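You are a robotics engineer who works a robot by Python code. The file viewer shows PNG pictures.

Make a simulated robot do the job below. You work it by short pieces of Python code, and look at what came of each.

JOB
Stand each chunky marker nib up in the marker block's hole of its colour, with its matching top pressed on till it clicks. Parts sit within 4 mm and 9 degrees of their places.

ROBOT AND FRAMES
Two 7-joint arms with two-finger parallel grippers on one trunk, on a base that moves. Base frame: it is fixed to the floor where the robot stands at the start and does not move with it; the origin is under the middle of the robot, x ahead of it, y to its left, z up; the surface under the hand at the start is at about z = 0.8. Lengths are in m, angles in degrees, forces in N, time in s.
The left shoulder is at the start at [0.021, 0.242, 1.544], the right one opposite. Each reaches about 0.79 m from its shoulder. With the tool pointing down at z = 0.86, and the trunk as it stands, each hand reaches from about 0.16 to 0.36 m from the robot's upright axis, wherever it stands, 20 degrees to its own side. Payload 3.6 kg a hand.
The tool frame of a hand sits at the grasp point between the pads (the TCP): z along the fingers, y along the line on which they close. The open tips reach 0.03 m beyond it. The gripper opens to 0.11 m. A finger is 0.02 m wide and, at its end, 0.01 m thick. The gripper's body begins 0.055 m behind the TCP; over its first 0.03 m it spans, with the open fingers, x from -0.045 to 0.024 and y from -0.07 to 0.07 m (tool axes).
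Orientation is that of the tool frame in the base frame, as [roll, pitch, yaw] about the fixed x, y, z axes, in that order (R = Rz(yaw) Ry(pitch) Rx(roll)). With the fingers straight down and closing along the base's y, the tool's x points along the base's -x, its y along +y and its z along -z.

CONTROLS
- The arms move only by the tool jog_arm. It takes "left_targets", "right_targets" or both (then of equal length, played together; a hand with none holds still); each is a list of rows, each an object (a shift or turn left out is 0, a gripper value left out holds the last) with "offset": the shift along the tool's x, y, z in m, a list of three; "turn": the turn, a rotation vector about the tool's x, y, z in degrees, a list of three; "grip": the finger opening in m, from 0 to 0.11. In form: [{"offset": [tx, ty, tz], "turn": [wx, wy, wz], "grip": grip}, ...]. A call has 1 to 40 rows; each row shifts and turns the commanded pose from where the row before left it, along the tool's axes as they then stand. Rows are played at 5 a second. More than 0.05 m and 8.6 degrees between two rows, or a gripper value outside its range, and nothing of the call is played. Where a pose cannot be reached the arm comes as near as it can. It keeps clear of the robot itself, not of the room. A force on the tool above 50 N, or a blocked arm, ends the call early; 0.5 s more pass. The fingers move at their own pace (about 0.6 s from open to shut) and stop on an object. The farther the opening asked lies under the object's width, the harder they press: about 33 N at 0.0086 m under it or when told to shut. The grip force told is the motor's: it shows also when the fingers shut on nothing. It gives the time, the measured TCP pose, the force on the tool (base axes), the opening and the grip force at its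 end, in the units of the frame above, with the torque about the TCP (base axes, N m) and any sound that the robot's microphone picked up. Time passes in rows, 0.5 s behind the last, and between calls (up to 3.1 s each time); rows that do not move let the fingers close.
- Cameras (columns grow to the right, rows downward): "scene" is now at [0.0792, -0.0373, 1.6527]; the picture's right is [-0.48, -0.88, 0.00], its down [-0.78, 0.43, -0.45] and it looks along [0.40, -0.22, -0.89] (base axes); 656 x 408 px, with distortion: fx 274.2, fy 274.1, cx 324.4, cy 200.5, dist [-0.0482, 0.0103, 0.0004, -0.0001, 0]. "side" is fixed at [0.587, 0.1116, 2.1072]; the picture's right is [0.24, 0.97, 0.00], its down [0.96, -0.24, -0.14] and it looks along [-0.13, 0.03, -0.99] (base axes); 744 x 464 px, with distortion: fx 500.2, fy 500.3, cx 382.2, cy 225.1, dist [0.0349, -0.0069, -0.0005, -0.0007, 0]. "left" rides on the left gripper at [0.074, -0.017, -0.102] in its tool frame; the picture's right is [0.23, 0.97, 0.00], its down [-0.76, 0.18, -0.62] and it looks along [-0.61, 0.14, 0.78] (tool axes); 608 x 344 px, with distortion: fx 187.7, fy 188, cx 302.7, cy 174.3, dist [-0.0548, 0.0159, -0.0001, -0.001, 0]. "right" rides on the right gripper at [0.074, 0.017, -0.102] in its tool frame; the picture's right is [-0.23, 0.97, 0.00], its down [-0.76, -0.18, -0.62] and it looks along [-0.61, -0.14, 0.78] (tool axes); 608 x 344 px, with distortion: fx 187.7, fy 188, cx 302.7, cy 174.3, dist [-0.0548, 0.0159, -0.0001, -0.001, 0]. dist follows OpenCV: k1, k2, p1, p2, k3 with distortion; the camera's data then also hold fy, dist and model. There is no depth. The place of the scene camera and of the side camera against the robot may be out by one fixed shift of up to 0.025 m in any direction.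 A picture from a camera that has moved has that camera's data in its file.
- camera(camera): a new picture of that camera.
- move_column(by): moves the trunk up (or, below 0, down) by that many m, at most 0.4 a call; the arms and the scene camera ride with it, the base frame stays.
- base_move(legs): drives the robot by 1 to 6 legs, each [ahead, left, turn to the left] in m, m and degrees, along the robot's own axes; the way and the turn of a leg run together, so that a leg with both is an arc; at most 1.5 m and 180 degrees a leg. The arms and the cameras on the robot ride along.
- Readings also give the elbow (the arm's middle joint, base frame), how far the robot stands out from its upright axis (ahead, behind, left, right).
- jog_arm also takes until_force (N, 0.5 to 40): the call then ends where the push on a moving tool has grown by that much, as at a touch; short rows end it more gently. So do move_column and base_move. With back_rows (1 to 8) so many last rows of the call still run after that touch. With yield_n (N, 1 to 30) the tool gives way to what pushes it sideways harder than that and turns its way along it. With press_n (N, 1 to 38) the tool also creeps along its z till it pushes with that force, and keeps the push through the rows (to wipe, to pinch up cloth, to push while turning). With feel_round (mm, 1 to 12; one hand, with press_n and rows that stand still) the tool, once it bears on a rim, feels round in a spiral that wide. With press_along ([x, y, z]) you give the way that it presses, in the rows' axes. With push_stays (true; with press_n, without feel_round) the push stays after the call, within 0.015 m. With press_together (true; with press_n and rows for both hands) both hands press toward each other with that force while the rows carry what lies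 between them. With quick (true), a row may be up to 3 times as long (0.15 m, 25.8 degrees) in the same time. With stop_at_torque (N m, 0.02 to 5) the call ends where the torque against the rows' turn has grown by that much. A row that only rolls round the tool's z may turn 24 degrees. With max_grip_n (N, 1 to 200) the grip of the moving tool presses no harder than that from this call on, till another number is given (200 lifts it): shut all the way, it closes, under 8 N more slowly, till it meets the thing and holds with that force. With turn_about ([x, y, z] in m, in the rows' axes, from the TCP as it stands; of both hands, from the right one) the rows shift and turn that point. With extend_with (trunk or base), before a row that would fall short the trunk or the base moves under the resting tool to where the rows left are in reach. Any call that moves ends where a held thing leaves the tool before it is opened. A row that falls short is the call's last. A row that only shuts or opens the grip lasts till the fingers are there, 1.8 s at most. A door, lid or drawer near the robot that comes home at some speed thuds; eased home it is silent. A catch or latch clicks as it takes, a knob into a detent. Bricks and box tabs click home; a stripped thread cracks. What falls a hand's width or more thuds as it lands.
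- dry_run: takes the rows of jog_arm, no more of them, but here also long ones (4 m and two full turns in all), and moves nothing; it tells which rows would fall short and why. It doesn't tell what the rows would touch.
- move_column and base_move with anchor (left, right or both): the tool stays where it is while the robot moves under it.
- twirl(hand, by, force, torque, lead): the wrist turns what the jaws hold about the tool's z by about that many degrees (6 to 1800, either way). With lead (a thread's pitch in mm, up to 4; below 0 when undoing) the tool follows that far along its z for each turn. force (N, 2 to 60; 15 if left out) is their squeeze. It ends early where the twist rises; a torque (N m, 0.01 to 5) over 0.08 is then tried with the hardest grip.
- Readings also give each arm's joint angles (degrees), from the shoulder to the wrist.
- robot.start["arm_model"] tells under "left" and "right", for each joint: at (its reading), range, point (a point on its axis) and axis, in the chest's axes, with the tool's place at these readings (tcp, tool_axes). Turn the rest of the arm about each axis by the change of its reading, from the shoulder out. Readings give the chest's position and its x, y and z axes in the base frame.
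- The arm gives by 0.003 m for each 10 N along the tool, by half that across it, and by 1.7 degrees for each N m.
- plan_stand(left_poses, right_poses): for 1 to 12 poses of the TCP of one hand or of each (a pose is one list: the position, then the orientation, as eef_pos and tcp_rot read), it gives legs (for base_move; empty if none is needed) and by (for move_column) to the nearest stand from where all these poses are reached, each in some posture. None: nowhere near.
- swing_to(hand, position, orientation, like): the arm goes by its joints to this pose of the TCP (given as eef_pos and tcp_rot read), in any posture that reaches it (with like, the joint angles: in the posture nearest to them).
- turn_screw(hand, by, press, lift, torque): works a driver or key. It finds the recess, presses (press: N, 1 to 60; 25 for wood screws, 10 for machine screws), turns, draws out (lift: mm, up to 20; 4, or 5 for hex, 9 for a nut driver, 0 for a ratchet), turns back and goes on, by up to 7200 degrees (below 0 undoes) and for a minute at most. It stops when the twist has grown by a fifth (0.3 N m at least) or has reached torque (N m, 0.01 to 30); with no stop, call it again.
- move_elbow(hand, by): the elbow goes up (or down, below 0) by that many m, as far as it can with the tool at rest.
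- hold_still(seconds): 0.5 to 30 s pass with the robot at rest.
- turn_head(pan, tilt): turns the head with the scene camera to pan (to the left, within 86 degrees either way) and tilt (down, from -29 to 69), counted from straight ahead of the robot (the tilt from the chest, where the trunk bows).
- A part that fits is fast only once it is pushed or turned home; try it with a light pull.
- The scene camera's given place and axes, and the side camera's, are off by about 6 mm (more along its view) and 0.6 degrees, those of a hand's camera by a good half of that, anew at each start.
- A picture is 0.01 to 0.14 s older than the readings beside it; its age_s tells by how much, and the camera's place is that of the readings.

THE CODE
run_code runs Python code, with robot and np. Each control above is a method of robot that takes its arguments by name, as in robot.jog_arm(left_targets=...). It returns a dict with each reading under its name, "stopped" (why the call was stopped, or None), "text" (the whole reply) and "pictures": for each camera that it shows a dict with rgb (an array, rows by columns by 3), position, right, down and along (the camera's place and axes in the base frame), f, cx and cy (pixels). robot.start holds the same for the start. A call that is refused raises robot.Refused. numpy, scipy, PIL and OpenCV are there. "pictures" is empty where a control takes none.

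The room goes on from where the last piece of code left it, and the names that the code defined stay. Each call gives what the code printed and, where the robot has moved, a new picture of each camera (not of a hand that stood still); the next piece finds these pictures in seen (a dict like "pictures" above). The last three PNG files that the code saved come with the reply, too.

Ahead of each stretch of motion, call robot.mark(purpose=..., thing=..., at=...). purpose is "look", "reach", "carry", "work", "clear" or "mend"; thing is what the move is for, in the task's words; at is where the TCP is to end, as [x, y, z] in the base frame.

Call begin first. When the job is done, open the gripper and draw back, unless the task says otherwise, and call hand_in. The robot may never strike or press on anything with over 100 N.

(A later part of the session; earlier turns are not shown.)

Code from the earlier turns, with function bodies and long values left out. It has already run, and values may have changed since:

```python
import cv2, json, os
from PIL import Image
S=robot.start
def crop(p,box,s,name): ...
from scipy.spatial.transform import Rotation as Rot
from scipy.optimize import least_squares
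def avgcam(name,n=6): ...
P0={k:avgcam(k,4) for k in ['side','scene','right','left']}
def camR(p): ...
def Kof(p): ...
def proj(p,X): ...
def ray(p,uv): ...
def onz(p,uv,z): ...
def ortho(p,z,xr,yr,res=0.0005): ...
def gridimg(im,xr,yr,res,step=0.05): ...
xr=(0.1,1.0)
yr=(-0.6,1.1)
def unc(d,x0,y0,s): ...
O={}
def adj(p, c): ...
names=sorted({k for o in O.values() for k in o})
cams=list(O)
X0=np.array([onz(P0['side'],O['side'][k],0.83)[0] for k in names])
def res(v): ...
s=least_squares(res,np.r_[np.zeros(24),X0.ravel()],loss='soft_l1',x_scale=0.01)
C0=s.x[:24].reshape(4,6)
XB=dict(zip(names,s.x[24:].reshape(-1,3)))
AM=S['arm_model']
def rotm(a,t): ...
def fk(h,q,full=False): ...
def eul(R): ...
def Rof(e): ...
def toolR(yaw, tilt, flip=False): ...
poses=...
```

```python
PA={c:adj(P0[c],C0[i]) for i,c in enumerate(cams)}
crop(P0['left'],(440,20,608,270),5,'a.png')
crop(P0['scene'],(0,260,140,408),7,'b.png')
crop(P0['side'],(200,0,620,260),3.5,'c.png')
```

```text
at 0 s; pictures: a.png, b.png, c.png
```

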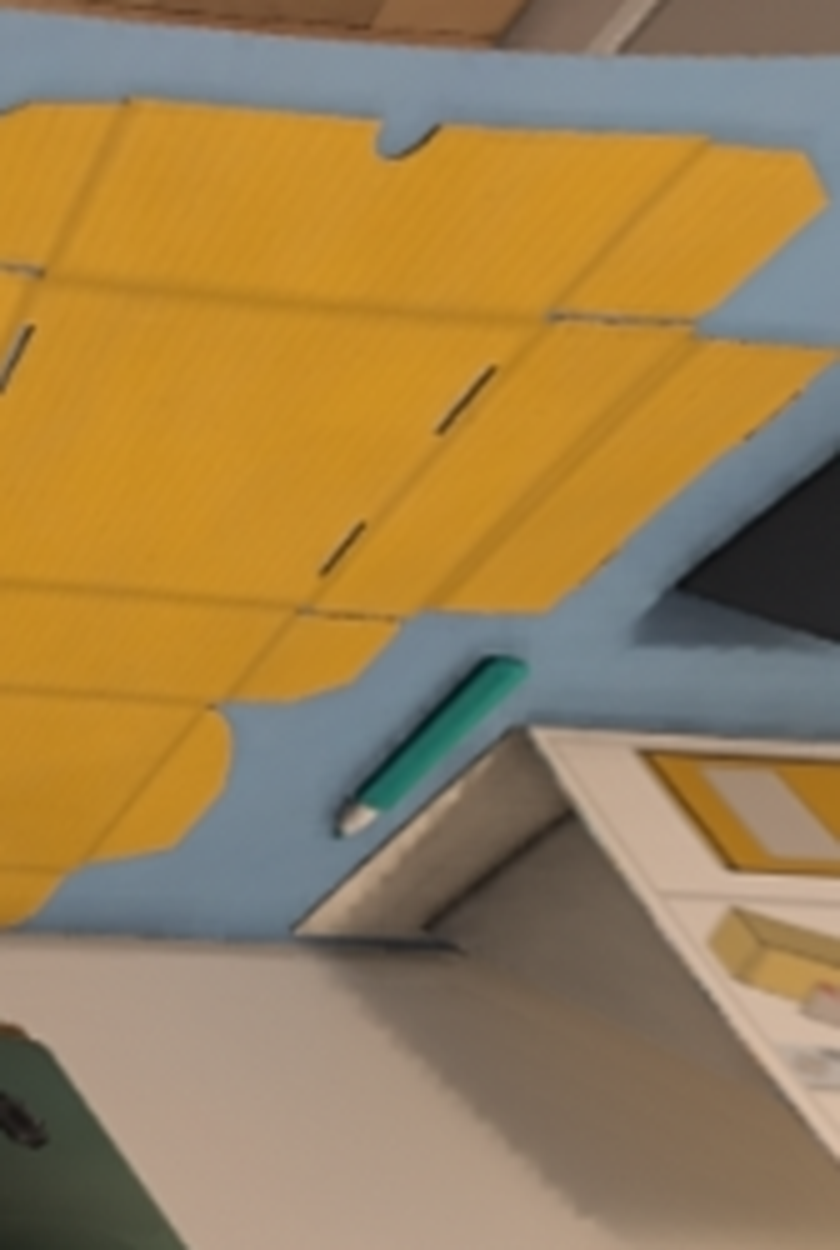

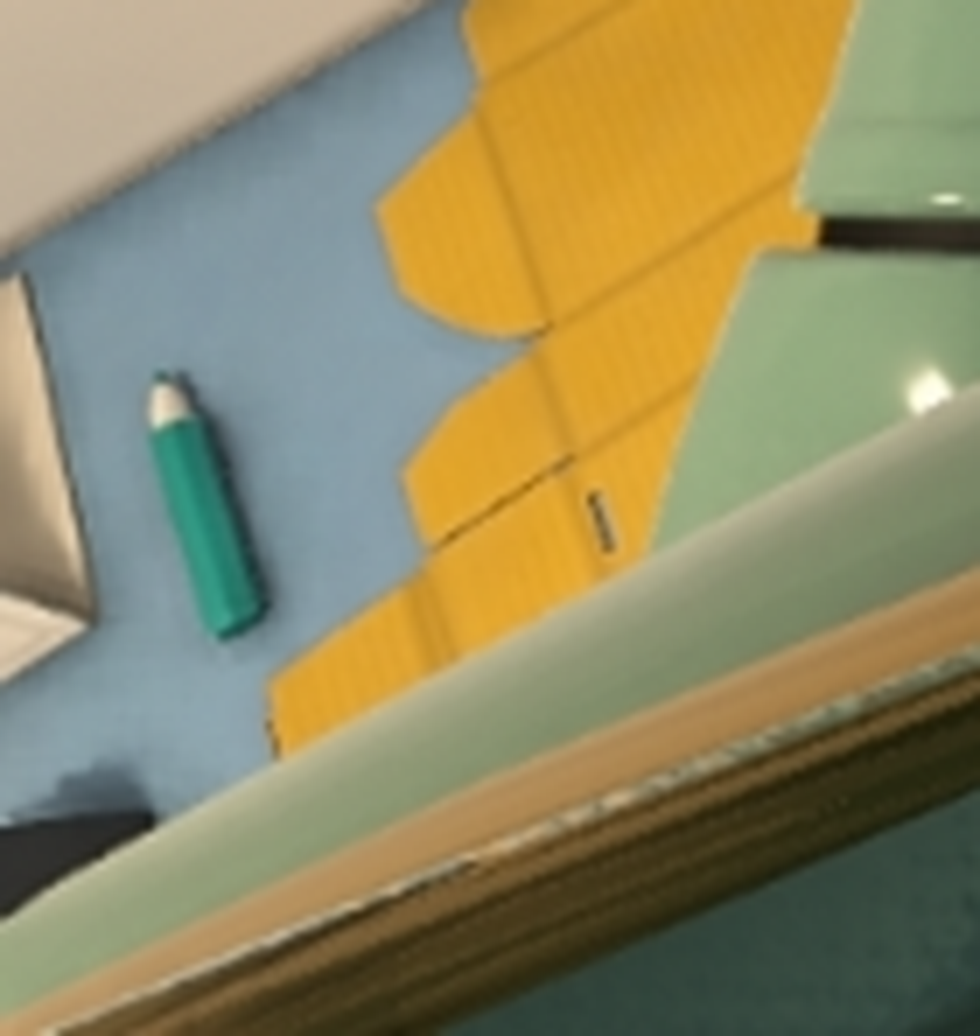

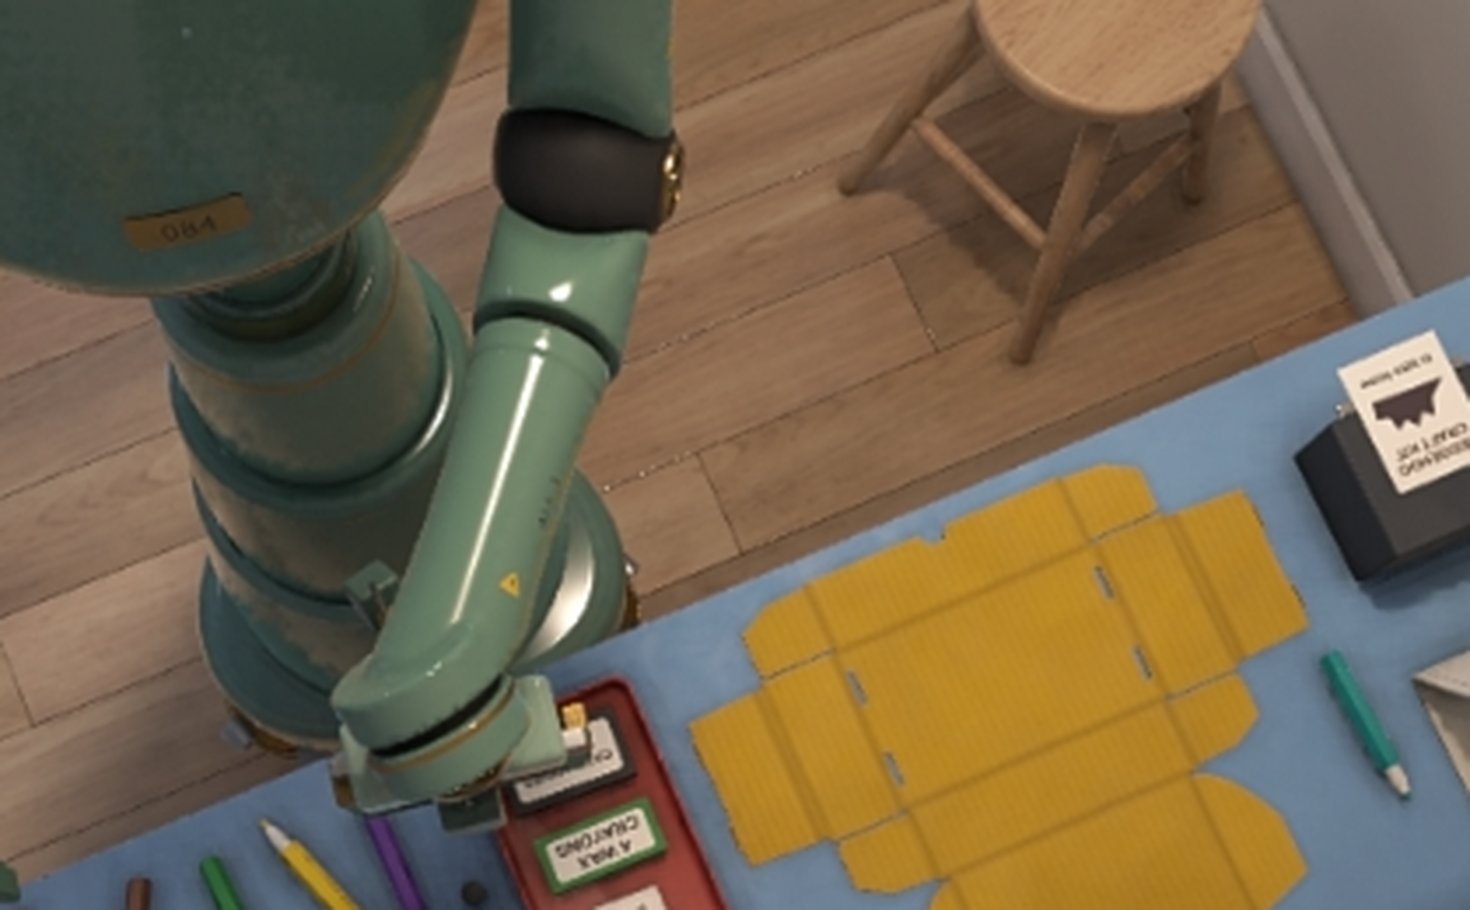

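```python
O['side'].update(unc(dict(f_s1=(857,688),f_s2=(894,770),f_s3=(1104,583),f_s4=(1143,663),f_flap=(1308,625),f_ear=(1307,872)),200,0,3.5))
O['side'].update(unc(dict(t_teal=(311,795),B_low=(320,620),B_far=(468,915),D_fr=(243,483)),540,70,5))
O['left'].update(unc(dict(f_s1=(15,358),f_s3=(467,400),f_s4=(342,549),f_flap=(549,610),t_teal=(334,837),B_low=(527,727),B_far=(293,933),D_fr=(677,584)),440,20,5))
O['scene'].update(unc(dict(f_s4=(601,521),f_flap=(270,680),f_ear=(375,210),t_teal=(163,370),B_low=(95,622),B_far=(20,272)),0,260,7))
names=sorted({k for o in O.values() for k in o})
X0=np.array([onz(P0['side'],O['side'][k],0.81)[0] for k in names])
s=least_squares(res,np.r_[np.zeros(24),X0.ravel()],loss='soft_l1',x_scale=0.01)
C0=s.x[:24].reshape(4,6); XB=dict(zip(names,s.x[24:].reshape(-1,3)))
for i,c in enumerate(cams): print(c,camR(P0[c])@C0[i,:3],np.degrees(C0[i,3:]))
for k in names:
    if k[0] in 'fBDT' or k in('t_teal','t_pink','h_teal','h_blue','c_red'): print(k,XB[k])
print(np.sqrt(np.mean(s.fun**2)))
PA={c:adj(P0[c],C0[i]) for i,c in enumerate(cams)}
zt=XB['t_teal'][2]-0.008
g=unc(dict(butt=(200,586),top=(765,765),d1=(210,250),d2=(412,168),d3=(510,353),d4=(298,443),d5=(150,303),ptop=(570,247),pbot=(535,268)),540,70,5)
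sd=PA['side']
print('butt',onz(sd,g['butt'],zt+.008),'pcap',onz(sd,g['ptop'],zt+.036),onz(sd,g['pbot'],zt),'d5',onz(sd,g['d5'],zt))
for z in [0.86,0.88,0.9,0.92]: print(z,[onz(sd,g[k],z)[0,:2] for k in ['d1','d2','d3','d4']])
for z in [1.0,1.05,1.1,1.15]: print('board top',onz(sd,g['top'],z))
g=unc(dict(l1=(848,190),l2=(1020,357),l3=(1193,200),w1=(1240,75),w2=(1360,315),seat=(1120,112)),200,0,3.5)
for k in g: print(k,onz(sd,g[k],0.0 if k!='seat' else 0.45))
print('edge',onz(sd,[(140,281),(380,180),(600,86),(743,29)],zt)); print('back edge',onz(sd,[(199,452),(500,313),(640,254)],zt))
```

```text
side [-0.0072  0.009  -0.0045] [ 0.1134  0.1681 -0.2636]
scene [-0.0099  0.0039 -0.0124] [0.0272 0.0112 0.2045]
left [ 0.0047  0.0007 -0.0006] [-0.0876 -0.0722 -0.1724]
right [-0.0035 -0.0001  0.0015] [-0.2093 -0.2102 -0.3837]
B_far [0.6322 0.7866 0.7934]
B_low [0.4632 0.7578 0.7966]
D_fr [0.3814 0.7428 0.7929]
T_nr [ 0.3947 -0.4797  0.7847]
c_red [ 0.5934 -0.3564  0.8265]
f_ear [0.5843 0.6397 0.7939]
f_flap [0.405  0.6928 0.7972]
f_s1 [0.3683 0.3485 0.7967]
f_s2 [0.481  0.285  1.2025]
f_s3 [0.3351 0.5525 0.7962]
f_s4 [0.4029 0.5647 0.795 ]
h_blue [ 0.6544 -0.1595  0.8326]
h_teal [ 0.7127 -0.3409  0.8326]
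t_pink [ 0.5723 -0.4111  0.7992]
t_teal [0.5526 0.7246 0.7993]
0.5557494205166951
butt [[0.4311 0.7013 0.7993]] pcap [[0.3069 0.9286 0.8273]] [[0.3058 0.9298 0.7913]] d5 [[0.274  0.7241 0.7913]]
0.86 [array([0.2705, 0.7302]), array([0.2538, 0.8429]), array([0.3599, 0.8615]), array([0.379 , 0.7438])]
0.88 [array([0.2755, 0.7204]), array([0.2591, 0.8313]), array([0.3635, 0.8495]), array([0.3822, 0.7337])]
0.9 [array([0.2804, 0.7106]), array([0.2643, 0.8197]), array([0.367 , 0.8376]), array([0.3854, 0.7237])]
0.92 [array([0.2854, 0.7008]), array([0.2696, 0.8081]), array([0.3706, 0.8257]), array([0.3887, 0.7137])]
board top [[0.5912 0.828  1.    ]]
board top [[0.5907 0.7959 1.05  ]]
board top [[0.5901 0.7638 1.1   ]]
board top [[0.5896 0.7317 1.15  ]]
l1 [[-0.3828  0.6402  0.    ]]
l2 [[-0.1179  0.793   0.    ]]
l3 [[-0.2638  1.0596  0.    ]]
w1 [[-0.4101  1.1637  0.    ]]
w2 [[-0.0669  1.2192  0.    ]]
seat [[-0.19    0.8137  0.45  ]]
edge [[ 0.3951 -0.4725  0.7913]
 [ 0.2839  0.1927  0.7913]
 [ 0.1743  0.8397  0.7913]
 [ 0.1141  1.2643  0.7913]]
back edge [[ 0.8429 -0.4042  0.7913]
 [ 0.699   0.409   0.7913]
 [ 0.6395  0.8041  0.7913]]
at 0 s; pictures: none, as the robot has not moved
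```

```python
def Rz(a): return rotm([0,0,1],np.radians(a))
L1=np.array([0.0292,0,-0.3117]); L2=np.array([-0.0292,0,-0.288])
def ik_all(h,P,R,n=72):
    # P,R in chest frame -> all solutions over elbow swivel
    sg=1 if h=='left' else -1
    Sx=np.array([0.0195,sg*0.2417,0.0002]); W=P-0.19*R[:,2]-Sx; d=np.linalg.norm(W)
    qs=np.radians(np.arange(2,144.01,0.1)); 
    ex=L1[0]+L2[0]*np.cos(qs)-L2[2]*np.sin(qs); ez=L1[2]+L2[0]*np.sin(qs)+L2[2]*np.cos(qs); dd=np.hypot(ex,ez)
    i0=dd.argmax()
    if d>dd[i0] or d<dd[-1]: return np.zeros((0,11))
    q4=np.interp(-d,-dd[i0:],qs[i0:]); R4=rotm([0,-1,0],q4); w0=L1+R4@L2
    u=W/d; R0=Rot.align_vectors([u],[w0/d])[0].as_matrix()
    RS=Rot.from_rotvec(np.outer(np.linspace(0,2*np.pi,n,endpoint=False),u)).as_matrix()@R0
    e=Rot.from_matrix(RS).as_euler('YXZ',degrees=True)
    out=[]
    a6=np.array([0,-0.866,0.5*sg])
    for Rs,ee in zip(RS,e):
      for alt in (0,1):
        a,b,c=ee if alt==0 else (ee[0]+180,180-ee[1],ee[2]+180)
        wr=lambda x:(x+180)%360-180
        q1,q2,q3=wr(-a),wr(sg*b),wr(sg*c)
        if not(-66<q1<170 and -23<q2<147 and abs(q3)<147): continue
        M=(Rs@R4).T@R@np.diag([-1.,1,-1]); bend=np.arccos(np.clip(M[2,2],-1,1)); sn=np.sin(bend/2)/0.866
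        if sn>=1: continue
        for s6 in (1,-1):
            q6=s6*2*np.arcsin(sn); R6=rotm(a6,q6); v=R6[:,2]
            t5=np.arctan2(M[1,2],M[0,2])-np.arctan2(v[1],v[0]); N=(rotm([0,0,1],t5)@R6).T@M; t7=np.arctan2(N[1,0],N[0,0])
            out.append(np.r_[q1,q2,q3,np.degrees(q4),wr(sg*np.degrees(t5)),np.degrees(q6),wr(np.degrees(t7)),Sx+Rs@L1,np.degrees(bend)])
    return np.array(out).reshape(-1,11)
for h in ['left','right']:
    P,R=fk(h,AM[h]['at']); A=ik_all(h,P,R,360); i=np.abs(A[:,:7]-AM[h]['at']).sum(1).argmin(); print(A[i],AM[h]['at'])
def rows_between(P0_,R0_,P1,R1,n=1,grip=None):
    rv=Rot.from_matrix(R0_.T@R1).as_rotvec(); rows=[]; R=R0_
    for i in range(n):
        r={'offset':list(map(float,R.T@(P1-P0_)/n)),'turn':list(map(float,np.degrees(rv)/n))}
        if grip is not None: r['grip']=grip
        rows.append(r); R=R@Rot.from_rotvec(rv/n).as_matrix()
    return rows
Pc=np.array(S['right_eef_pos']); Rc=Rof(S['right_tcp_rot'])
r=robot.dry_run(right_targets=rows_between(Pc,Rc,np.array([0.35,-0.2,1.1]),toolR(0,-25))+rows_between(np.array([0.35,-0.2,1.1]),toolR(0,-25),np.array([0.55,-0.2,1.2]),toolR(0,65)))
print({k:v for k,v in r.items() if k!='pictures'})
```

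```text
[  20.6306   -5.3715  -28.0929   79.4948   48.5769 -124.4308   72.5456    0.1525    0.1988   -0.2799  100.0198] [20.57, -5.46, -27.98, 79.52, 48.5, -124.51, 72.51]
[  13.5431   -7.9548   17.5165   86.286   128.01    119.3211 -122.6125    0.1191   -0.2073   -0.2946   96.7312] [13.44, -7.67, 17.18, 86.33, 128.26, 119.49, 122.8]
{'stopped': None, 'text': 'every row is in reach', 'every row is in reach': ''}
at 0 s; pictures: scene, side
```

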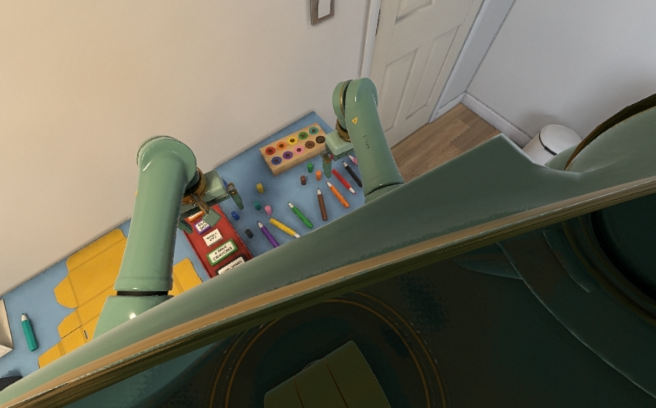

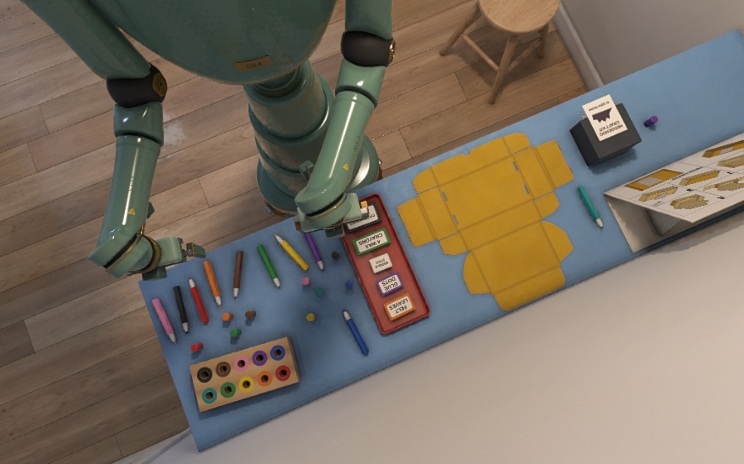

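```python
_ik=ik_all
def ik_all(h,P,R,n=72):
    A=_ik(h,P,R,n)
    if h=='right': A[:,6]*=-1
    return A
COL=['teal','green','yellow','orange','red','black','brown','pink','purple','blue']
bt=unc(dict(pink=(126,396),black=(232,332),red=(378,516),orange=(382,206),brown=(550,154),green=(648,125),yellow=(880,246),blue=(1182,673)),130,220,5)
MK={}
for c in COL:
    tip=XB['t_'+c]
    if c in bt: b=onz(sd,bt[c],0.7992)[0]
    elif c=='teal': b=np.array([0.4311,0.7013,0.7992])
    else: b=onz(PA['left'],(1030/4,143/4),0.7992)[0]
    d=tip-b; MK[c]=dict(butt=b,psi=np.degrees(np.arctan2(d[1],d[0]))); print(c,b,round(MK[c]['psi'],1),round(np.linalg.norm(d),4))
HO={c:XB['h_'+c] for c in COL}; CP={c:XB['c_'+c] for c in COL if c!='purple'}; CP['purple']=np.array([0.3065,0.929,0.8265])
LIM=np.array(AM['left']['range'])
def toch(st,P,R):
    Rb=Rz(st[2]); return Rb.T@(P-np.array([st[0],st[1],st[3]])),Rb.T@R
def hd(a): return np.array([np.cos(np.radians(a)),np.sin(np.radians(a)),0])
def grasp_pose(c,tilt=25,flip=False,s=0.075,zc=0.027):
    m=MK[c]; R=toolR(m['psi'],-tilt,flip); return m['butt']+s*hd(m['psi'])-zc*R[:,2],R
def place_pose(c,yaw=0,tilt=25,flip=False,s=0.075,zc=0.027,dz=0):
    R=toolR(yaw,90-tilt,flip); return HO[c]+[0,0,-0.035+s+dz]-zc*R[:,2],R
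def best(h,st,P,R):
    A=ik_all(h,*toch(st,P,R),36)
    if len(A)==0: return None
    mg=np.minimum(A[:,:7]-LIM[:,0],LIM[:,1]-A[:,:7]); mg[:,3]=np.minimum(A[:,3]-22,144-A[:,3])
    m=mg.min(1); sg=1 if h=='left' else -1
    m=np.where(sg*A[:,8]<0.2,-50,m)
    return m.max(),A[m.argmax()]
for st in [(0.14,-0.1,9,1.25),(0.15,-0.15,9,1.25),(0.15,-0.15,9,1.32),(0.15,-0.1,0,1.3),(0.14,-0.05,0,1.3),(0.15,-0.15,20,1.3)]:
    print(st)
    for nm,f in [('grasp',lambda c:grasp_pose(c)),('place',lambda c:place_pose(c)),('cap',lambda c:(CP[c]+[0,0,0.0],toolR(0,25))),('press',lambda c:(HO[c]+[-0.01,0,0.105],toolR(0,25)))]:
        for h in ['right','left']:
            o=[best(h,st,*f(c)) for c in COL]; print('  ',nm,h[0],[None if x is None else int(x[0]) for x in o])
```

```text
teal [0.4311 0.7013 0.7992] 10.8 0.1237
green [ 0.3776 -0.155   0.7992] 12.2 0.1271
yellow [ 0.4681 -0.0518  0.7992] -151.7 0.1232
orange [ 0.3858 -0.2966  0.7992] 5.5 0.126
red [ 0.5402 -0.3287  0.7992] -172.0 0.1263
black [ 0.4309 -0.3829  0.7992] 2.4 0.1247
brown [ 0.3802 -0.2074  0.7992] -17.1 0.1252
pink [ 0.4498 -0.4407  0.7992] 13.6 0.1259
purple [ 0.3653 -0.0297  0.7992] 9.9 0.1218
blue [0.7155 0.0494 0.7992] -166.2 0.1271
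(0.14, -0.1, 9, 1.25)
   grasp r [None, 44, 23, 46, 14, 48, 44, 49, 23, -50]
   grasp l [None, -50, 26, None, None, None, None, None, 36, 35]
   place r [43, 43, 45, 47, 49, 33, 34, 35, 38, 42]
   place l [None, None, None, None, -50, None, None, None, -50, -50]
   cap r [31, 36, 36, 28, 37, -50, 33, 36, None, -50]
   cap l [38, None, 28, None, None, 29, -50, 36, None, 43]
   press r [48, 48, 50, 52, 50, 35, 35, 37, 39, 44]
   press l [None, None, None, None, None, None, None, None, None, -50]
(0.15, -0.15, 9, 1.25)
   grasp r [None, 36, 30, 46, 13, 49, 46, 50, -50, -50]
   grasp l [None, 24, 32, None, None, None, None, None, 44, 43]
   place r [42, 43, 46, 49, 42, 32, 34, 37, 41, 43]
   place l [None, None, None, -50, -50, None, None, -50, -50, 23]
   cap r [21, 38, 27, 29, 35, -50, 36, 26, None, -50]
   cap l [43, -50, 37, -50, None, 24, -50, 38, None, 39]
   press r [46, 48, 51, 50, 43, 34, 35, 38, 42, 46]
   press l [None, None, None, -50, -50, None, None, -50, -50, -50]
(0.15, -0.15, 9, 1.32)
   grasp r [None, 31, 37, 57, 27, 54, 54, 50, -50, None]
   grasp l [None, -50, 34, None, None, None, None, None, 39, 37]
   place r [56, 56, 50, 44, 37, 47, 48, 51, 47, 40]
   place l [None, None, None, None, -50, None, None, None, -50, -50]
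   cap r [-50, 50, 22, 42, 47, -50, 49, 24, None, None]
   cap l [43, None, 32, None, None, 37, -50, 42, None, 51]
   press r [54, 56, 55, 47, 40, 41, 43, 46, 50, 44]
   press l [None, None, None, None, -50, None, None, None, -50, -50]
(0.15, -0.1, 0, 1.3)
   grasp r [None, 30, 36, 54, 27, 47, 52, 41, -50, None]
   grasp l [None, 23, 31, None, None, None, None, None, 45, 44]
   place r [59, 57, 50, 44, 37, 48, 48, 50, 48, 41]
   place l [None, None, None, -50, -50, None, None, None, -50, -50]
   cap r [-50, 51, 23, 42, 51, -50, 47, 26, None, -50]
   cap l [45, None, 36, None, None, 31, -50, 42, None, 42]
   press r [59, 56, 50, 43, 36, 47, 48, 49, 49, 41]
   press l [None, None, None, -50, -50, None, None, None, -50, 20]
(0.14, -0.05, 0, 1.3)
   grasp r [None, 38, 31, 56, 30, 41, 57, 34, -50, -50]
   grasp l [None, -50, 21, None, None, None, None, None, 36, 35]
   place r [59, 60, 56, 51, 44, 51, 50, 50, 51, 48]
   place l [None, None, None, None, -50, None, None, None, None, -50]
   cap r [29, 51, 31, 42, 55, 20, 45, 35, None, -50]
   cap l [36, None, 26, None, None, 36, None, 33, None, 48]
   press r [56, 57, 56, 50, 43, 51, 50, 50, 51, 49]
   press l [None, None, None, None, None, None, None, None, None, -50]
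(0.15, -0.15, 20, 1.3)
   grasp r [None, 46, 34, 45, 18, 52, 45, 56, 23, -50]
   grasp l [None, -50, 29, None, None, None, None, None, 27, 24]
   place r [43, 44, 47, 51, 48, 35, 36, 39, 43, 47]
   place l [None, None, None, None, -50, None, None, None, None, -50]
   cap r [30, 38, 37, 30, 35, -50, 36, 34, None, -50]
   cap l [34, None, 21, None, None, 41, -50, 33, None, 44]
   press r [40, 41, 44, 48, 53, 29, 30, 32, 36, 41]
   press l [None, None, None, None, None, None, None, None, None, -50]
at 0 s; pictures: none, as the robot has not moved
```

```python
def margins(h,A):
    mg=np.minimum(A[:,:7]-LIM[:,0],LIM[:,1]-A[:,:7]); mg[:,3]=np.minimum(A[:,3]-22,144-A[:,3])
    m=mg.min(1); e=A[:,7:10]
    return np.where(((e[:,0]/0.23)**2+(e[:,1]/0.22)**2)<1,-50,m)
def best(h,st,P,R):
    A=ik_all(h,*toch(st,P,R),36)
    if len(A)==0: return -99,None
    m=margins(h,A); return m.max(),A[m.argmax()]
def edge_x(y,m=0): return 0.3951-(y+0.4725)*0.1672-m/0.986
def bi(h,st,f,opts):
    o=[(int(best(h,st,*f(a))[0]),a) for a in opts]; return max(o)
for y,hdg,z in [(0.0,0,1.28),(-0.03,0,1.28),(-0.03,10,1.28),(-0.06,0,1.28),(0.0,-10,1.28),(0.03,0,1.25),(0.03,-10,1.25)]:
    st=(edge_x(y,0.19),y,hdg,z); print(np.round(st,3))
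    print('  grasp r',[int(best('right',st,*grasp_pose(c))[0]) for c in COL[1:]])
    print('  place r',[int(best('right',st,*place_pose(c))[0]) for c in COL])
    print('  cap r',[bi('right',st,lambda a:(CP[c]-0.01*hd(a),toolR(a,30)),[0,30,60]) for c in COL if c!='purple'])
    print('  press r',[int(best('right',st,HO[c]+[-0.01,0,0.13],toolR(0,30))[0]) for c in COL])
    print('  left: grasp',[int(best('left',st,*grasp_pose(c))[0]) for c in ['purple','blue']],'place',[bi('left',st,lambda a:place_pose(c,a),[-30,-50,-70]) for c in ['purple','blue']],
      'press',[bi('left',st,lambda a:(HO[c]+[0,0,0.13]-0.012*hd(a),toolR(a,40)),[-30,-50]) for c in ['purple','blue']])
```

```text
[0.123 0.    0.    1.28 ]
  grasp r [46, 24, 53, 31, 36, 54, 26, 27, 22]
  place r [57, 60, 60, 57, 52, 52, 50, 48, 49, 50]
  cap r [(51, 60), (58, 60), (51, 60), (53, 60), (60, 30), (43, 60), (51, 60), (44, 60), (38, 60)]
  press r [57, 60, 60, 58, 52, 50, 47, 45, 45, 47]
  left: grasp [27, 26] place [(12, -50), (22, -50)] press [(8, -50), (18, -50)]
[ 0.128 -0.03   0.     1.28 ]
  grasp r [42, 26, 54, 29, 40, 54, 32, 22, 16]
  place r [60, 59, 59, 54, 48, 50, 48, 48, 49, 51]
  cap r [(46, 60), (60, 60), (47, 60), (50, 60), (57, 30), (40, 60), (49, 60), (45, 60), (33, 60)]
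  press r [60, 59, 58, 55, 48, 47, 45, 44, 45, 47]
  left: grasp [33, 32] place [(20, -50), (29, -50)] press [(16, -50), (25, -50)]
[ 0.128 -0.03  10.     1.28 ]
  grasp r [53, 21, 52, 23, 53, 49, 47, 35, 31]
  place r [52, 50, 49, 50, 52, 42, 40, 40, 41, 43]
  cap r [(45, 60), (50, 60), (54, 60), (42, 60), (60, 60), (40, 30), (41, 60), (38, 0), (44, 60)]
  press r [49, 47, 47, 47, 49, 37, 35, 34, 35, 37]
  left: grasp [20, 17] place [(4, -50), (15, -50)] press [(-99, -30), (10, -50)]
[ 0.133 -0.06   0.     1.28 ]
  grasp r [37, 29, 52, 27, 44, 54, 37, 16, 10]
  place r [59, 58, 56, 51, 44, 48, 47, 47, 49, 48]
  cap r [(42, 60), (57, 60), (43, 60), (47, 60), (55, 60), (35, 60), (48, 60), (46, 60), (28, 60)]
  press r [58, 57, 57, 51, 44, 44, 43, 44, 45, 48]
  left: grasp [38, 37] place [(26, -50), (35, -50)] press [(22, -50), (31, -50)]
[  0.123   0.    -10.      1.28 ]
  grasp r [32, 30, 44, 38, 14, 48, -99, 13, 5]
  place r [45, 48, 50, 45, 39, 59, 59, 57, 52, 46]
  cap r [(39, 60), (60, 30), (37, 60), (58, 60), (57, 0), (36, 60), (59, 60), (47, 60), (27, 60)]
  press r [42, 45, 47, 42, 36, 59, 59, 55, 50, 44]
  left: grasp [39, 40] place [(27, -50), (36, -50)] press [(24, -50), (33, -50)]
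[0.118 0.03  0.    1.25 ]
  grasp r [48, 17, 49, 29, 37, 50, 26, 34, 30]
  place r [59, 58, 56, 55, 55, 50, 46, 44, 43, 44]
  cap r [(46, 60), (60, 60), (57, 60), (51, 60), (60, 30), (36, 0), (49, 60), (38, 60), (44, 60)]
  press r [56, 60, 59, 58, 57, 51, 47, 45, 44, 44]
  left: grasp [23, 22] place [(7, -50), (19, -50)] press [(0, -50), (13, -50)]
[  0.118   0.03  -10.      1.25 ]
  grasp r [38, 23, 46, 36, 15, 47, -99, 21, 15]
  place r [48, 52, 54, 50, 45, 60, 56, 54, 53, 51]
  cap r [(45, 60), (59, 30), (43, 60), (59, 60), (59, 0), (42, 60), (59, 60), (47, 60), (33, 60)]
  press r [40, 45, 48, 46, 41, 58, 59, 56, 54, 48]
  left: grasp [36, 36] place [(23, -50), (33, -70)] press [(18, -50), (28, -50)]
at 0 s; pictures: none, as the robot has not moved
```

```python
from scipy.interpolate import BSpline
def poseR(yaw,tilt,roll=0):
    return Rz(yaw)@rotm([1,0,0],np.radians(roll))@toolR(0,tilt)
def v2pose(v):
    R=poseR(v[3],v[4],v[5]); return v[:3]-v[6]*R[:,2],R
# v = [Cx,Cy,Cz,yaw,tilt,roll,zc,grip]
def spline(ctrl,vmax=0.04,wmax=8.2,end_slow=1.0):
    c=np.array(ctrl,float); n=len(c); k=min(3,n-1)
    t=np.r_[np.zeros(k),np.linspace(0,1,n-k+1),np.ones(k)]; u=np.linspace(0,1,401); V=BSpline(t,c,k)(u)
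    PR=[v2pose(v) for v in V]; P=np.array([a for a,b in PR]); Rr=Rot.from_matrix([b for a,b in PR])
    dp=np.maximum(np.linalg.norm(np.diff(P,axis=0),axis=1),np.linalg.norm(np.diff(V[:,:3],axis=0),axis=1))/vmax; da=np.degrees((Rr[:-1].inv()*Rr[1:]).magnitude())/wmax
    sarc=np.r_[0,np.cumsum((dp**4+da**4)**.25+1e-7)]; T=sarc[-1]
    for N in range(1,200):
        i=np.arange(N); w=np.minimum(1,np.minimum((i+0.7)/2.5,(N-i-0.4)/(3.0*end_slow)))
        if w.sum()>=T: break
    sk=np.cumsum(w)/w.sum()*T
    return np.array([np.interp(sk,sarc,V[:,j]) for j in range(V.shape[1])]).T
def path_rows(P,R,V):
    rows=[]
    for v in V:
        P1,R1=v2pose(v); rows+=rows_between(P,R,P1,R1,1,float(np.clip(v[7],0,0.11))); P,R=P1,R1
    return rows
def dp_check(h,st,V,q0=None,maxstep=30):
    prev=None; hist=[]
    for i,v in enumerate(V):
        A=ik_all(h,*toch(st,*v2pose(v)),48)
        if len(A)==0: return -99,i,None
        m=margins(h,A); Q=A[:,:7]
        if prev is None:
            sc=m if q0 is None else np.where(np.abs(Q-q0).max(1)<maxstep*1.5,m,-98); bp=None
        else:
            D=np.abs(Q[:,None]-prev[0][None]).max(2); M=np.where(D<maxstep,prev[1][None]-D*1e-3,-98); bp=M.argmax(1); sc=np.minimum(m,M.max(1))
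        if sc.max()<-90: return -98,i,None
        prev=(Q,sc); hist.append((A,bp))
    j=sc.argmax(); out=[]
    for A,bp in hist[::-1]:
        out.append(A[j]); j=bp[j] if bp is not None else 0
    return sc.max(),None,np.array(out[::-1])
def gv(c,s=0.075,tilt=25,roll=0,grip=0.034):
    m=MK[c]; psi=m['psi'] if m['psi']>-90 else m['psi']+360
    return np.r_[m['butt']+s*hd(psi),psi,-tilt,roll,0.027,grip]
for y in [0.44,0.48,0.51]:
  for hdg in [45,55,65]:
    o=[]
    for z in [1.26,1.30,1.34]:
        st=(edge_x(y,0.19),y,hdg,z)
        o.append((int(best('right',st,*v2pose(gv('teal',0.07,25,10)))[0]),int(best('left',st,*v2pose(np.r_[CP['purple']-[0,0,.014],10,35,0,0.02,0]))[0])))
    print(y,hdg,round(np.hypot(st[0]+0.118,y-0.793),3),o)
print(poseR(10,-25,10))
```

```text
0.44 45 0.391 [(-99, 59), (-99, 51), (-99, 40)]
0.44 55 0.391 [(24, 46), (8, 36), (-99, 24)]
0.44 65 0.391 [(42, 29), (32, 16), (18, -99)]
0.48 45 0.352 [(12, 57), (-99, 56), (-99, 47)]
0.48 55 0.352 [(35, 46), (24, 42), (6, 33)]
0.48 65 0.352 [(50, 31), (41, 27), (30, 12)]
0.51 45 0.323 [(24, 53), (8, 54), (-99, 50)]
0.51 55 0.323 [(42, 45), (32, 41), (18, 37)]
0.51 65 0.323 [(55, 31), (46, 28), (36, 22)]
[[-0.8798 -0.171  -0.4435]
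 [-0.2297  0.9698  0.0816]
 [ 0.4162  0.1736 -0.8925]]
at 0 s; pictures: none, as the robot has not moved
```

```python
ZT=0.7912
def boxpts(x,y,z,d=0.005):
    g=[np.linspace(a,b,max(2,int(round((b-a)/d))+1)) for a,b in (x,y,z)]; G=np.stack(np.meshgrid(*g,indexing='ij'),-1)
    m=np.zeros(G.shape[:3],bool); m[[0,-1]]=1; m[:,[0,-1]]=1; m[:,:,[0,-1]]=1; return G[m]
FING=np.vstack([boxpts((-.01,.01),(0,.01),(0.005,.03)),boxpts((-.012,.012),(0,.016),(-.025,0.005)),boxpts((-.014,.014),(0,.022),(-.055,-.025))])
th=np.linspace(0,2*np.pi,32,endpoint=False)
BODY=np.vstack([boxpts((-.045,.024),(-.059,.059),(-.125,-.055),0.008)]+[np.c_[.048*np.cos(th),.048*np.sin(th),np.full(32,z)] for z in np.arange(-.24,-.12,.015)])
CAMB=boxpts((.062,.10),(-.016,.016),(-.13,-.092),0.008)
def hand_pts(h,w):
    return dict(fing=np.vstack([FING+[0,w/2,0],FING*[1,-1,1]-[0,w/2,0]]),body=BODY,cam=CAMB+[0,0.018 if h=='right' else -0.018,0])
def sd_box(X,c,R,hs):
    q=np.abs((X-c)@R)-hs; return np.linalg.norm(np.maximum(q,0),axis=1)+np.minimum(q.max(1),0)
def sd_cyl(X,a,b,r):
    L=np.linalg.norm(b-a); u=(b-a)/L; t=(X-a)@u; q=np.c_[np.linalg.norm(X-a-np.outer(t,u),axis=1)-r,np.abs(t-L/2)-L/2]
    return np.linalg.norm(np.maximum(q,0),axis=1)+np.minimum(q.max(1),0)
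RT=Rz(9.5); UP=np.array([0,0,1.])
STATE=dict(placed=set(),capped=set(),gone=set(),capgone=set())
def scene_sd(X,state=None,skip=()):
    state=state or STATE; o={}
    o['table']=X[:,2]-ZT; o['wall']=(np.array([0.8429,-0.4042,0])-X)@RT[:,0]
    bc=np.mean([HO[c] for c in COL],0); o['block']=sd_box(X,bc-[0,0,.021],Rz(2.3),np.array([.056,.123,.021]))
    o['tray']=sd_box(X,np.array([0.50,0.145,0.80]),RT,np.array([.18,.07,.025]))
    o['disp']=sd_box(X,np.array([0.31,0.785,0.845]),RT,np.array([.075,.06,.055]))
    Rb=RT@rotm([0,1,0],np.radians(24)); o['board']=sd_box(X,np.array([0.4632,0.7578,0.792])+Rb@[0.004,0.22,0.156],Rb,np.array([.005,.22,.156]))
    for c in COL:
        if c in state['placed']: o['M'+c]=sd_cyl(X,HO[c],HO[c]+[0,0,0.1 if c in state['capped'] else 0.092],0.0098)
        elif c not in state['gone']: o['M'+c]=sd_cyl(X,MK[c]['butt'],MK[c]['butt']+0.125*hd(MK[c]['psi']),0.009)
        if c not in state['capgone']: o['C'+c]=sd_cyl(X,CP[c],CP[c]-[0,0,.036],0.0098)
    for k in skip: o.pop(k,None)
    return o
def clearance(h,V,held=None,state=None,skip=(),sub=3,top=4):
    V=np.array(V); 
    if len(V)>1: ii=np.linspace(0,len(V)-1,(len(V)-1)*sub+1); V=np.array([np.interp(ii,np.arange(len(V)),V[:,j]) for j in range(8)]).T
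    out={}
    for i,v in enumerate(V):
        P,R=v2pose(v); parts=hand_pts(h,v[7])
        if held is not None: parts['held']=held
        for pn,pts in parts.items():
            for k,d in scene_sd(P+pts@R.T,state,skip).items():
                m=d.min()
                if m<out.get((pn,k),(9,))[0]: out[(pn,k)]=(m,i/sub)
    return [(a,b,round(d*1000,1),round(i,1)) for (a,b),(d,i) in sorted(out.items(),key=lambda x:x[1])[:top]]
def held_marker(s=0.075,tilt=25,zc=0.027):
    n=np.array([-np.cos(np.radians(tilt)),0,-np.sin(np.radians(tilt))]); e=np.cross(n,[0,1,0])
    return np.array([[0,0,zc]+t*n+0.009*(np.cos(a)*e+np.sin(a)*np.array([0,1,0])) for t in np.linspace(-s,0.125-s,14) for a in th[::4]])
def dv(v,d=(0,0,0),**k):
    v=np.array(v,float); v[:3]+=d
    for a,b in k.items(): v[dict(yaw=3,tilt=4,roll=5,zc=6,grip=7)[a]]=b
    return v
def pv(c,yaw=2,s=0.075,gap=0.012,grip=0.0): return np.r_[HO[c]+[0,0,s+gap],yaw,65,0,0.027,grip]
def carry_ctrl(g,p):
    if abs(g[3]-p[3])<90:
        return [g,dv(g,(0,0,.07)),np.r_[g[:2]*.6+p[:2]*.4-[0.03,0],0.955,(g[3]+p[3])/2,25,0,g[6:]],dv(p,(-0.07,0,.035)),dv(p,(0,0,.025)),p]
    return [g,dv(g,(0,0,.08)),np.r_[g[:2]*.7+p[:2]*.3-[0.01,0],0.97,g[3]*.7,-10,0,g[6:]],np.r_[g[:2]*.3+p[:2]*.7-[0.06,0],0.98,g[3]*.25,40,0,g[6:]],dv(p,(-0.06,0,.035)),dv(p,(0,0,.025)),p]
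def reach_ctrl(p,g):
    hv=dv(g,(0,0,.04)); b=dv(p,-0.05*poseR(*p[3:6])[:,2])
    if abs(g[3]-p[3])<90:
        return [p,b,np.r_[g[:2]*.6+b[:2]*.4-[0.03,0],0.93,(g[3]+p[3])/2,25,0,g[6:]],dv(hv,(0,0,.04)),hv]
    return [p,b,np.r_[g[:2]*.3+b[:2]*.7-[0.04,0],0.97,g[3]*.25,40,0,g[6:]],np.r_[g[:2]*.8+b[:2]*.2,0.96,g[3]*.7,-10,0,g[6:]],dv(hv,(0,0,.05)),hv]
WST=(0.128,-0.03,5,1.29)
stt=dict(placed={'teal'},capped=set(),gone={'teal'},capgone={'purple'}); prevc='teal'; CYC={}
for c in COL[1:]:
    g=gv(c); p0=pv(prevc,gap=-0.035,grip=0.034)
    V1=np.vstack([spline(reach_ctrl(p0,g)),g]); c1=clearance('right',V1,None,stt,('M'+c,'M'+prevc,'table'),1,2); stt['gone'].add(c)
    V2=spline(carry_ctrl(dv(g,grip=0.016),pv(c,grip=0.016))); c2=clearance('right',V2,held_marker(),stt,('table',),1,2)
    m,i,Q=dp_check('right',WST,np.vstack([V1,V2])); CYC[c]=(V1,V2)
    print(c,len(V1),len(V2),round(m),i,c1,c2)
    if Q is not None: print('    ',Q[len(V1)-1].round(2)[[0,1,2,3,4,5,6,10]].round(),Q[-1][[0,1,2,3,4,5,6,10]].round())
    stt['placed'].add(c); prevc=c
```

```text
green 17 17 16 None [('body', 'Cpink', np.float64(28.6), 16.0), ('fing', 'Myellow', np.float64(31.0), 16.0)] [('held', 'block', np.float64(12.0), 16.0), ('fing', 'Mteal', np.float64(18.5), 16.0)]
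     [  61.   24. -104.   80.  115.  -91.   78.   77.] [  68.   51. -115.   96.   -4.  -59.  136.   51.]
yellow 33 32 12 None [('fing', 'Mteal', np.float64(10.2), 0.0), ('cam', 'Corange', np.float64(11.1), 0.0)] [('held', 'block', np.float64(12.0), 31.0), ('held', 'Cpink', np.float64(15.9), 1.0)]
     [  55.   30. -120.  118.   34.  -82.  -63.   69.] [ 11.  28. -27.  97.  -2. -47.  62.  41.]
orange 16 16 16 None [('fing', 'Mgreen', np.float64(8.8), 0.0), ('cam', 'Cbrown', np.float64(11.2), 0.0)] [('held', 'block', np.float64(12.0), 15.0), ('held', 'Corange', np.float64(17.6), 1.0)]
     [  60.   45. -101.   85.  114.  -89.   66.   75.] [  77.   35. -127.   96.   11.  -74.  147.   63.]
red 30 30 13 None [('fing', 'Mblack', np.float64(5.4), 29.0), ('fing', 'Myellow', np.float64(9.2), 0.0)] [('held', 'block', np.float64(12.0), 29.0), ('fing', 'Mblack', np.float64(15.2), 0.0)]
     [  10.   68.  -62.  116.   31.  -55. -100.   47.] [ 27.  29. -55.  94.  -5. -64.  91.  55.]
black 17 16 17 None [('fing', 'Mpink', np.float64(8.3), 16.0), ('fing', 'Morange', np.float64(8.6), 0.0)] [('held', 'block', np.float64(12.0), 15.0), ('fing', 'Mpink', np.float64(18.1), 0.0)]
     [  35.   44.  -53.   68.  105. -117.   57.   95.] [ -5.  32.  -8. 104.  11. -38.  43.  32.]
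brown 16 16 10 None [('body', 'Cbrown', np.float64(28.1), 15.0), ('body', 'Corange', np.float64(29.4), 15.0)] [('held', 'block', np.float64(12.0), 15.0), ('fing', 'Mblack', np.float64(18.1), 15.0)]
     [  65.   42. -111.   88.  117.  -73.   83.   62.] [  75.   53. -129.  106.   -3.  -70.  147.   60.]
pink 16 16 15 None [('fing', 'Mblack', np.float64(8.8), 0.0), ('body', 'Cred', np.float64(28.0), 15.0)] [('held', 'block', np.float64(12.0), 15.0), ('fing', 'Mbrown', np.float64(18.0), 15.0)]
     [  48.   46.  -75.   60.  108. -105.   38.   87.] [  65.   50. -114.  107.    1.  -75.  138.   63.]
purple 17 17 14 None [('fing', 'Cblack', np.float64(3.0), 16.0), ('fing', 'Mbrown', np.float64(10.2), 0.0)] [('held', 'block', np.float64(12.0), 16.0), ('fing', 'Cblack', np.float64(12.5), 0.0)]
     [  54.    5.  -92.   65.  111. -101.   88.   84.] [  76.   38. -129.  106.   12.  -85.  152.   72.]
blue 31 31 21 None [('fing', 'Mpink', np.float64(10.0), 0.0), ('body', 'Cyellow', np.float64(30.6), 30.0)] [('held', 'block', np.float64(12.0), 30.0), ('fing', 'Mpurple', np.float64(18.0), 30.0)]
     [  55.    0.  -91.   55.   55.  -65. -100.   56.] [  54.   38. -100.  104.    7.  -85.  130.   71.]
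at 0 s; pictures: none, as the robot has not moved
```

```python
def show(h,st,v,step=2):
    A=ik_all(h,*toch(st,*v2pose(v)),36); m=margins(h,A)
    p=A[A[:,5]>0]; n=A[A[:,5]<0]; mp=m[A[:,5]>0]; mn=m[A[:,5]<0]; o=np.argsort(p[:,2])
    for i in o[::step]: print('  ',p[i,:4].round(),'+',p[i,4:7].round(),int(mp[i]),'  -',n[i,4:7].round(),int(mn[i]),'elb',p[i,7:10].round(2))
TST=(0.043,0.48,60,1.29)
print('teal');show('right',TST,gv('teal',0.07,25,10))
print('green');show('right',WST,gv('green'))
print('black');show('right',WST,gv('black'))
print('yellow');show('right',WST,gv('yellow'))
print('place');show('right',WST,pv('yellow'))
```

```text
teal
   [  79.   33. -142.   59.] + [ -36.   54. -161.] 4   - [173. -54.  47.] -8 elb [ 0.28 -0.39 -0.07]
   [  70.   39. -120.   59.] + [ -62.   60. -152.] 19   - [150. -60.  60.] 13 elb [ 0.26 -0.42 -0.1 ]
   [ 58.  42. -94.  59.] + [ -87.   71. -149.] 23   - [132. -71.  70.] 31 elb [ 0.23 -0.43 -0.13]
   [ 46.  40. -69.  59.] + [-109.   83. -150.] 21   - [118. -83.  77.] 36 elb [ 0.21 -0.42 -0.17]
   [ 36.  35. -45.  59.] + [-132.   96. -156.] 15   - [107. -96.  82.] 36 elb [ 0.19 -0.4  -0.2 ]
   [ 30.  27. -24.  59.] + [-154.  109. -166.] 6   - [  96. -109.   84.] 36 elb [ 0.18 -0.37 -0.23]
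   [27. 18. -5. 59.] + [-178.  121. -178.] -14   - [  84. -121.   84.] 36 elb [ 0.18 -0.34 -0.25]
   [28.  9. 12. 59.] + [157. 130. 167.] 4   - [  71. -130.   81.] 31 elb [ 0.19 -0.3  -0.26]
   [31. -0. 30. 59.] + [135. 134. 154.] 17   - [  54. -134.   74.] 22 elb [ 0.2  -0.26 -0.25]
   [37. -7. 48. 59.] + [116. 132. 145.] 15   - [  33. -132.   62.] 15 elb [ 0.22 -0.22 -0.24]
   [ 45. -12.  67.  59.] + [101. 125. 140.] 10   - [   9. -125.   48.] 10 elb [ 0.25 -0.2  -0.21]
   [ 55. -15.  87.  59.] + [ 89. 114. 139.] 8   - [ -15. -114.   35.] 8 elb [ 0.27 -0.19 -0.18]
   [ 64. -14. 107.  59.] + [ 78. 102. 141.] 9   - [ -39. -102.   24.] 9 elb [ 0.29 -0.2  -0.14]
   [ 73.  -9. 126.  59.] + [ 67.  89. 144.] 13   - [-61. -89.  16.] 13 elb [ 0.31 -0.21 -0.11]
   [ 80.  -3. 144.  59.] + [ 54.  76. 150.] 2   - [-84. -76.  12.] 2 elb [ 0.32 -0.24 -0.08]
green
   [  85.    8. -147.   80.] + [ -68.   56. -154.] 0   - [142. -56.  56.] 0 elb [ 0.33 -0.27 -0.05]
   [  76.   17. -129.   80.] + [ -92.   71. -151.] 18   - [127. -71.  68.] 18 elb [ 0.31 -0.31 -0.09]
   [  65.   23. -109.   80.] + [-114.   87. -155.] 17   - [117. -87.  76.] 37 elb [ 0.28 -0.34 -0.14]
   [ 51.  25. -88.  80.] + [-136.  105. -164.] 8   - [ 109. -105.   82.] 47 elb [ 0.25 -0.35 -0.18]
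   [ 38.  22. -67.  80.] + [-161.  123. -178.] -5   - [ 104. -123.   87.] 41 elb [ 0.21 -0.33 -0.23]
   [ 27.  15. -48.  80.] + [170. 141. 162.] -5   - [  99. -141.   91.] 22 elb [ 0.18 -0.3  -0.26]
   [ 19.   6. -31.  80.] + [134. 160. 134.] 4   - [  95. -160.   95.] 4 elb [ 0.15 -0.26 -0.29]
   [ 13. -12.  -7.  80.] + [ 87. 175.  97.] -50   - [  76. -175.   87.] -50 elb [ 0.12 -0.18 -0.29]
black
   [  82.   37. -146.   68.] + [-72.  66. 176.] -4   - [144. -66.  32.] 1 elb [ 0.27 -0.42 -0.06]
   [  72.   45. -122.   68.] + [-95.  79. 178.] -5   - [130. -79.  43.] 24 elb [ 0.24 -0.44 -0.09]
   [ 57.  48. -95.  68.] + [-118.   94.  174.] -1   - [118. -94.  50.] 45 elb [ 0.21 -0.45 -0.13]
   [ 42.  46. -66.  68.] + [-141.  109.  165.] 6   - [ 109. -109.   55.] 45 elb [ 0.19 -0.45 -0.17]
   [ 30.  40. -41.  68.] + [-166.  125.  152.] -2   - [ 101. -125.   59.] 39 elb [ 0.16 -0.43 -0.21]
   [ 23.  31. -20.  68.] + [165. 139. 134.] -1   - [  92. -139.   61.] 24 elb [ 0.15 -0.39 -0.24]
   [21. 20. -2. 68.] + [135. 151. 114.] 12   - [  81. -151.   60.] 12 elb [ 0.15 -0.35 -0.26]
   [22. 10. 14. 68.] + [110. 156.  98.] 8   - [  63. -156.   51.] 8 elb [ 0.16 -0.3  -0.27]
   [26. -0. 31. 68.] + [ 95. 148.  92.] 15   - [  36. -148.   33.] 15 elb [ 0.18 -0.26 -0.27]
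   [33. -8. 48. 68.] + [ 85. 135.  92.] 14   - [   6. -135.   12.] 14 elb [ 0.21 -0.22 -0.25]
   [ 42. -14.  67.  68.] + [ 77. 120.  94.] 8   - [ -21. -120.   -4.] 8 elb [ 0.24 -0.19 -0.22]
   [ 53. -17.  87.  68.] + [ 68. 104.  99.] 6   - [ -46. -104.  -16.] 6 elb [ 0.27 -0.18 -0.18]
   [ 64. -15. 107.  68.] + [ 59.  89. 104.] 7   - [-69. -89. -23.] 7 elb [ 0.29 -0.19 -0.14]
   [ 74. -11. 126.  68.] + [ 46.  75. 113.] 12   - [-92. -75. -25.] 12 elb [ 0.31 -0.21 -0.1 ]
   [ 82.  -3. 144.  68.] + [ 30.  63. 124.] 3   - [-116.  -63.  -22.] 3 elb [ 0.32 -0.24 -0.07]
yellow
   [  73.   15. -142.  118.] + [172.  76.  98.] -8   - [ 35. -76. -40.] 4 elb [ 0.31 -0.3  -0.11]
   [  61.   26. -127.  118.] + [169.  80.  77.] -4   - [ 35. -80. -57.] 20 elb [ 0.26 -0.36 -0.16]
   [  44.   34. -107.  118.] + [164.  84.  57.] 0   - [ 33. -84. -74.] 25 elb [ 0.2  -0.39 -0.2 ]
   [ 24.  35. -84. 118.] + [160.  87.  38.] 4   - [ 31. -87. -91.] 25 elb [ 0.13 -0.4  -0.25]
   [  5.  30. -62. 118.] + [155.  88.  19.] 9   - [  27.  -88. -109.] 25 elb [ 0.06 -0.38 -0.28]
   [-10.  21. -45. 118.] + [151.  88.   1.] 13   - [  22.  -88. -128.] 25 elb [-0.01 -0.33 -0.3 ]
   [-20.   8. -31. 118.] + [148.  86. -17.] 16   - [  18.  -86. -147.] 24 elb [-0.06 -0.27 -0.3 ]
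   [-27.  -7. -19. 118.] + [146.  82. -34.] -50   - [  13.  -82. -167.] -50 elb [-0.1  -0.19 -0.29]
place
   [  85.   35. -142.   97.] + [148.  71. -61.] 5   - [  8. -71. 158.] 5 elb [ 0.28 -0.41 -0.04]
   [  71.   45. -119.   97.] + [146.  67. -77.] 17   - [  3. -67. 139.] 28 elb [ 0.24 -0.44 -0.09]
   [ 51.  48. -90.  97.] + [146.  61. -94.] 18   - [ -1. -61. 120.] 47 elb [ 0.2  -0.45 -0.14]
   [ 31.  45. -61.  97.] + [ 147.   56. -111.] 16   - [ -3. -56.  99.] 47 elb [ 0.15 -0.44 -0.2 ]
   [ 17.  35. -38.  97.] + [ 151.   50. -130.] 13   - [ -3. -50.  76.] 47 elb [ 0.12 -0.41 -0.25]
   [  9.  23. -20.  97.] + [ 156.   46. -151.] 7   - [  0. -46.  52.] 45 elb [ 0.09 -0.35 -0.28]
   [ 5.  9. -5. 97.] + [ 164.   43. -176.] -3   - [  6. -43.  27.] 31 elb [ 0.08 -0.29 -0.3 ]
   [ 6. -6.  8. 97.] + [172.  43. 159.] -7   - [ 14. -43.   1.] 17 elb [ 0.08 -0.22 -0.31]
   [ 10. -19.  23.  97.] + [179.  45. 133.] -50   - [ 22. -45. -24.] -50 elb [ 0.1  -0.15 -0.29]
at 0 s; pictures: none, as the robot has not moved
```

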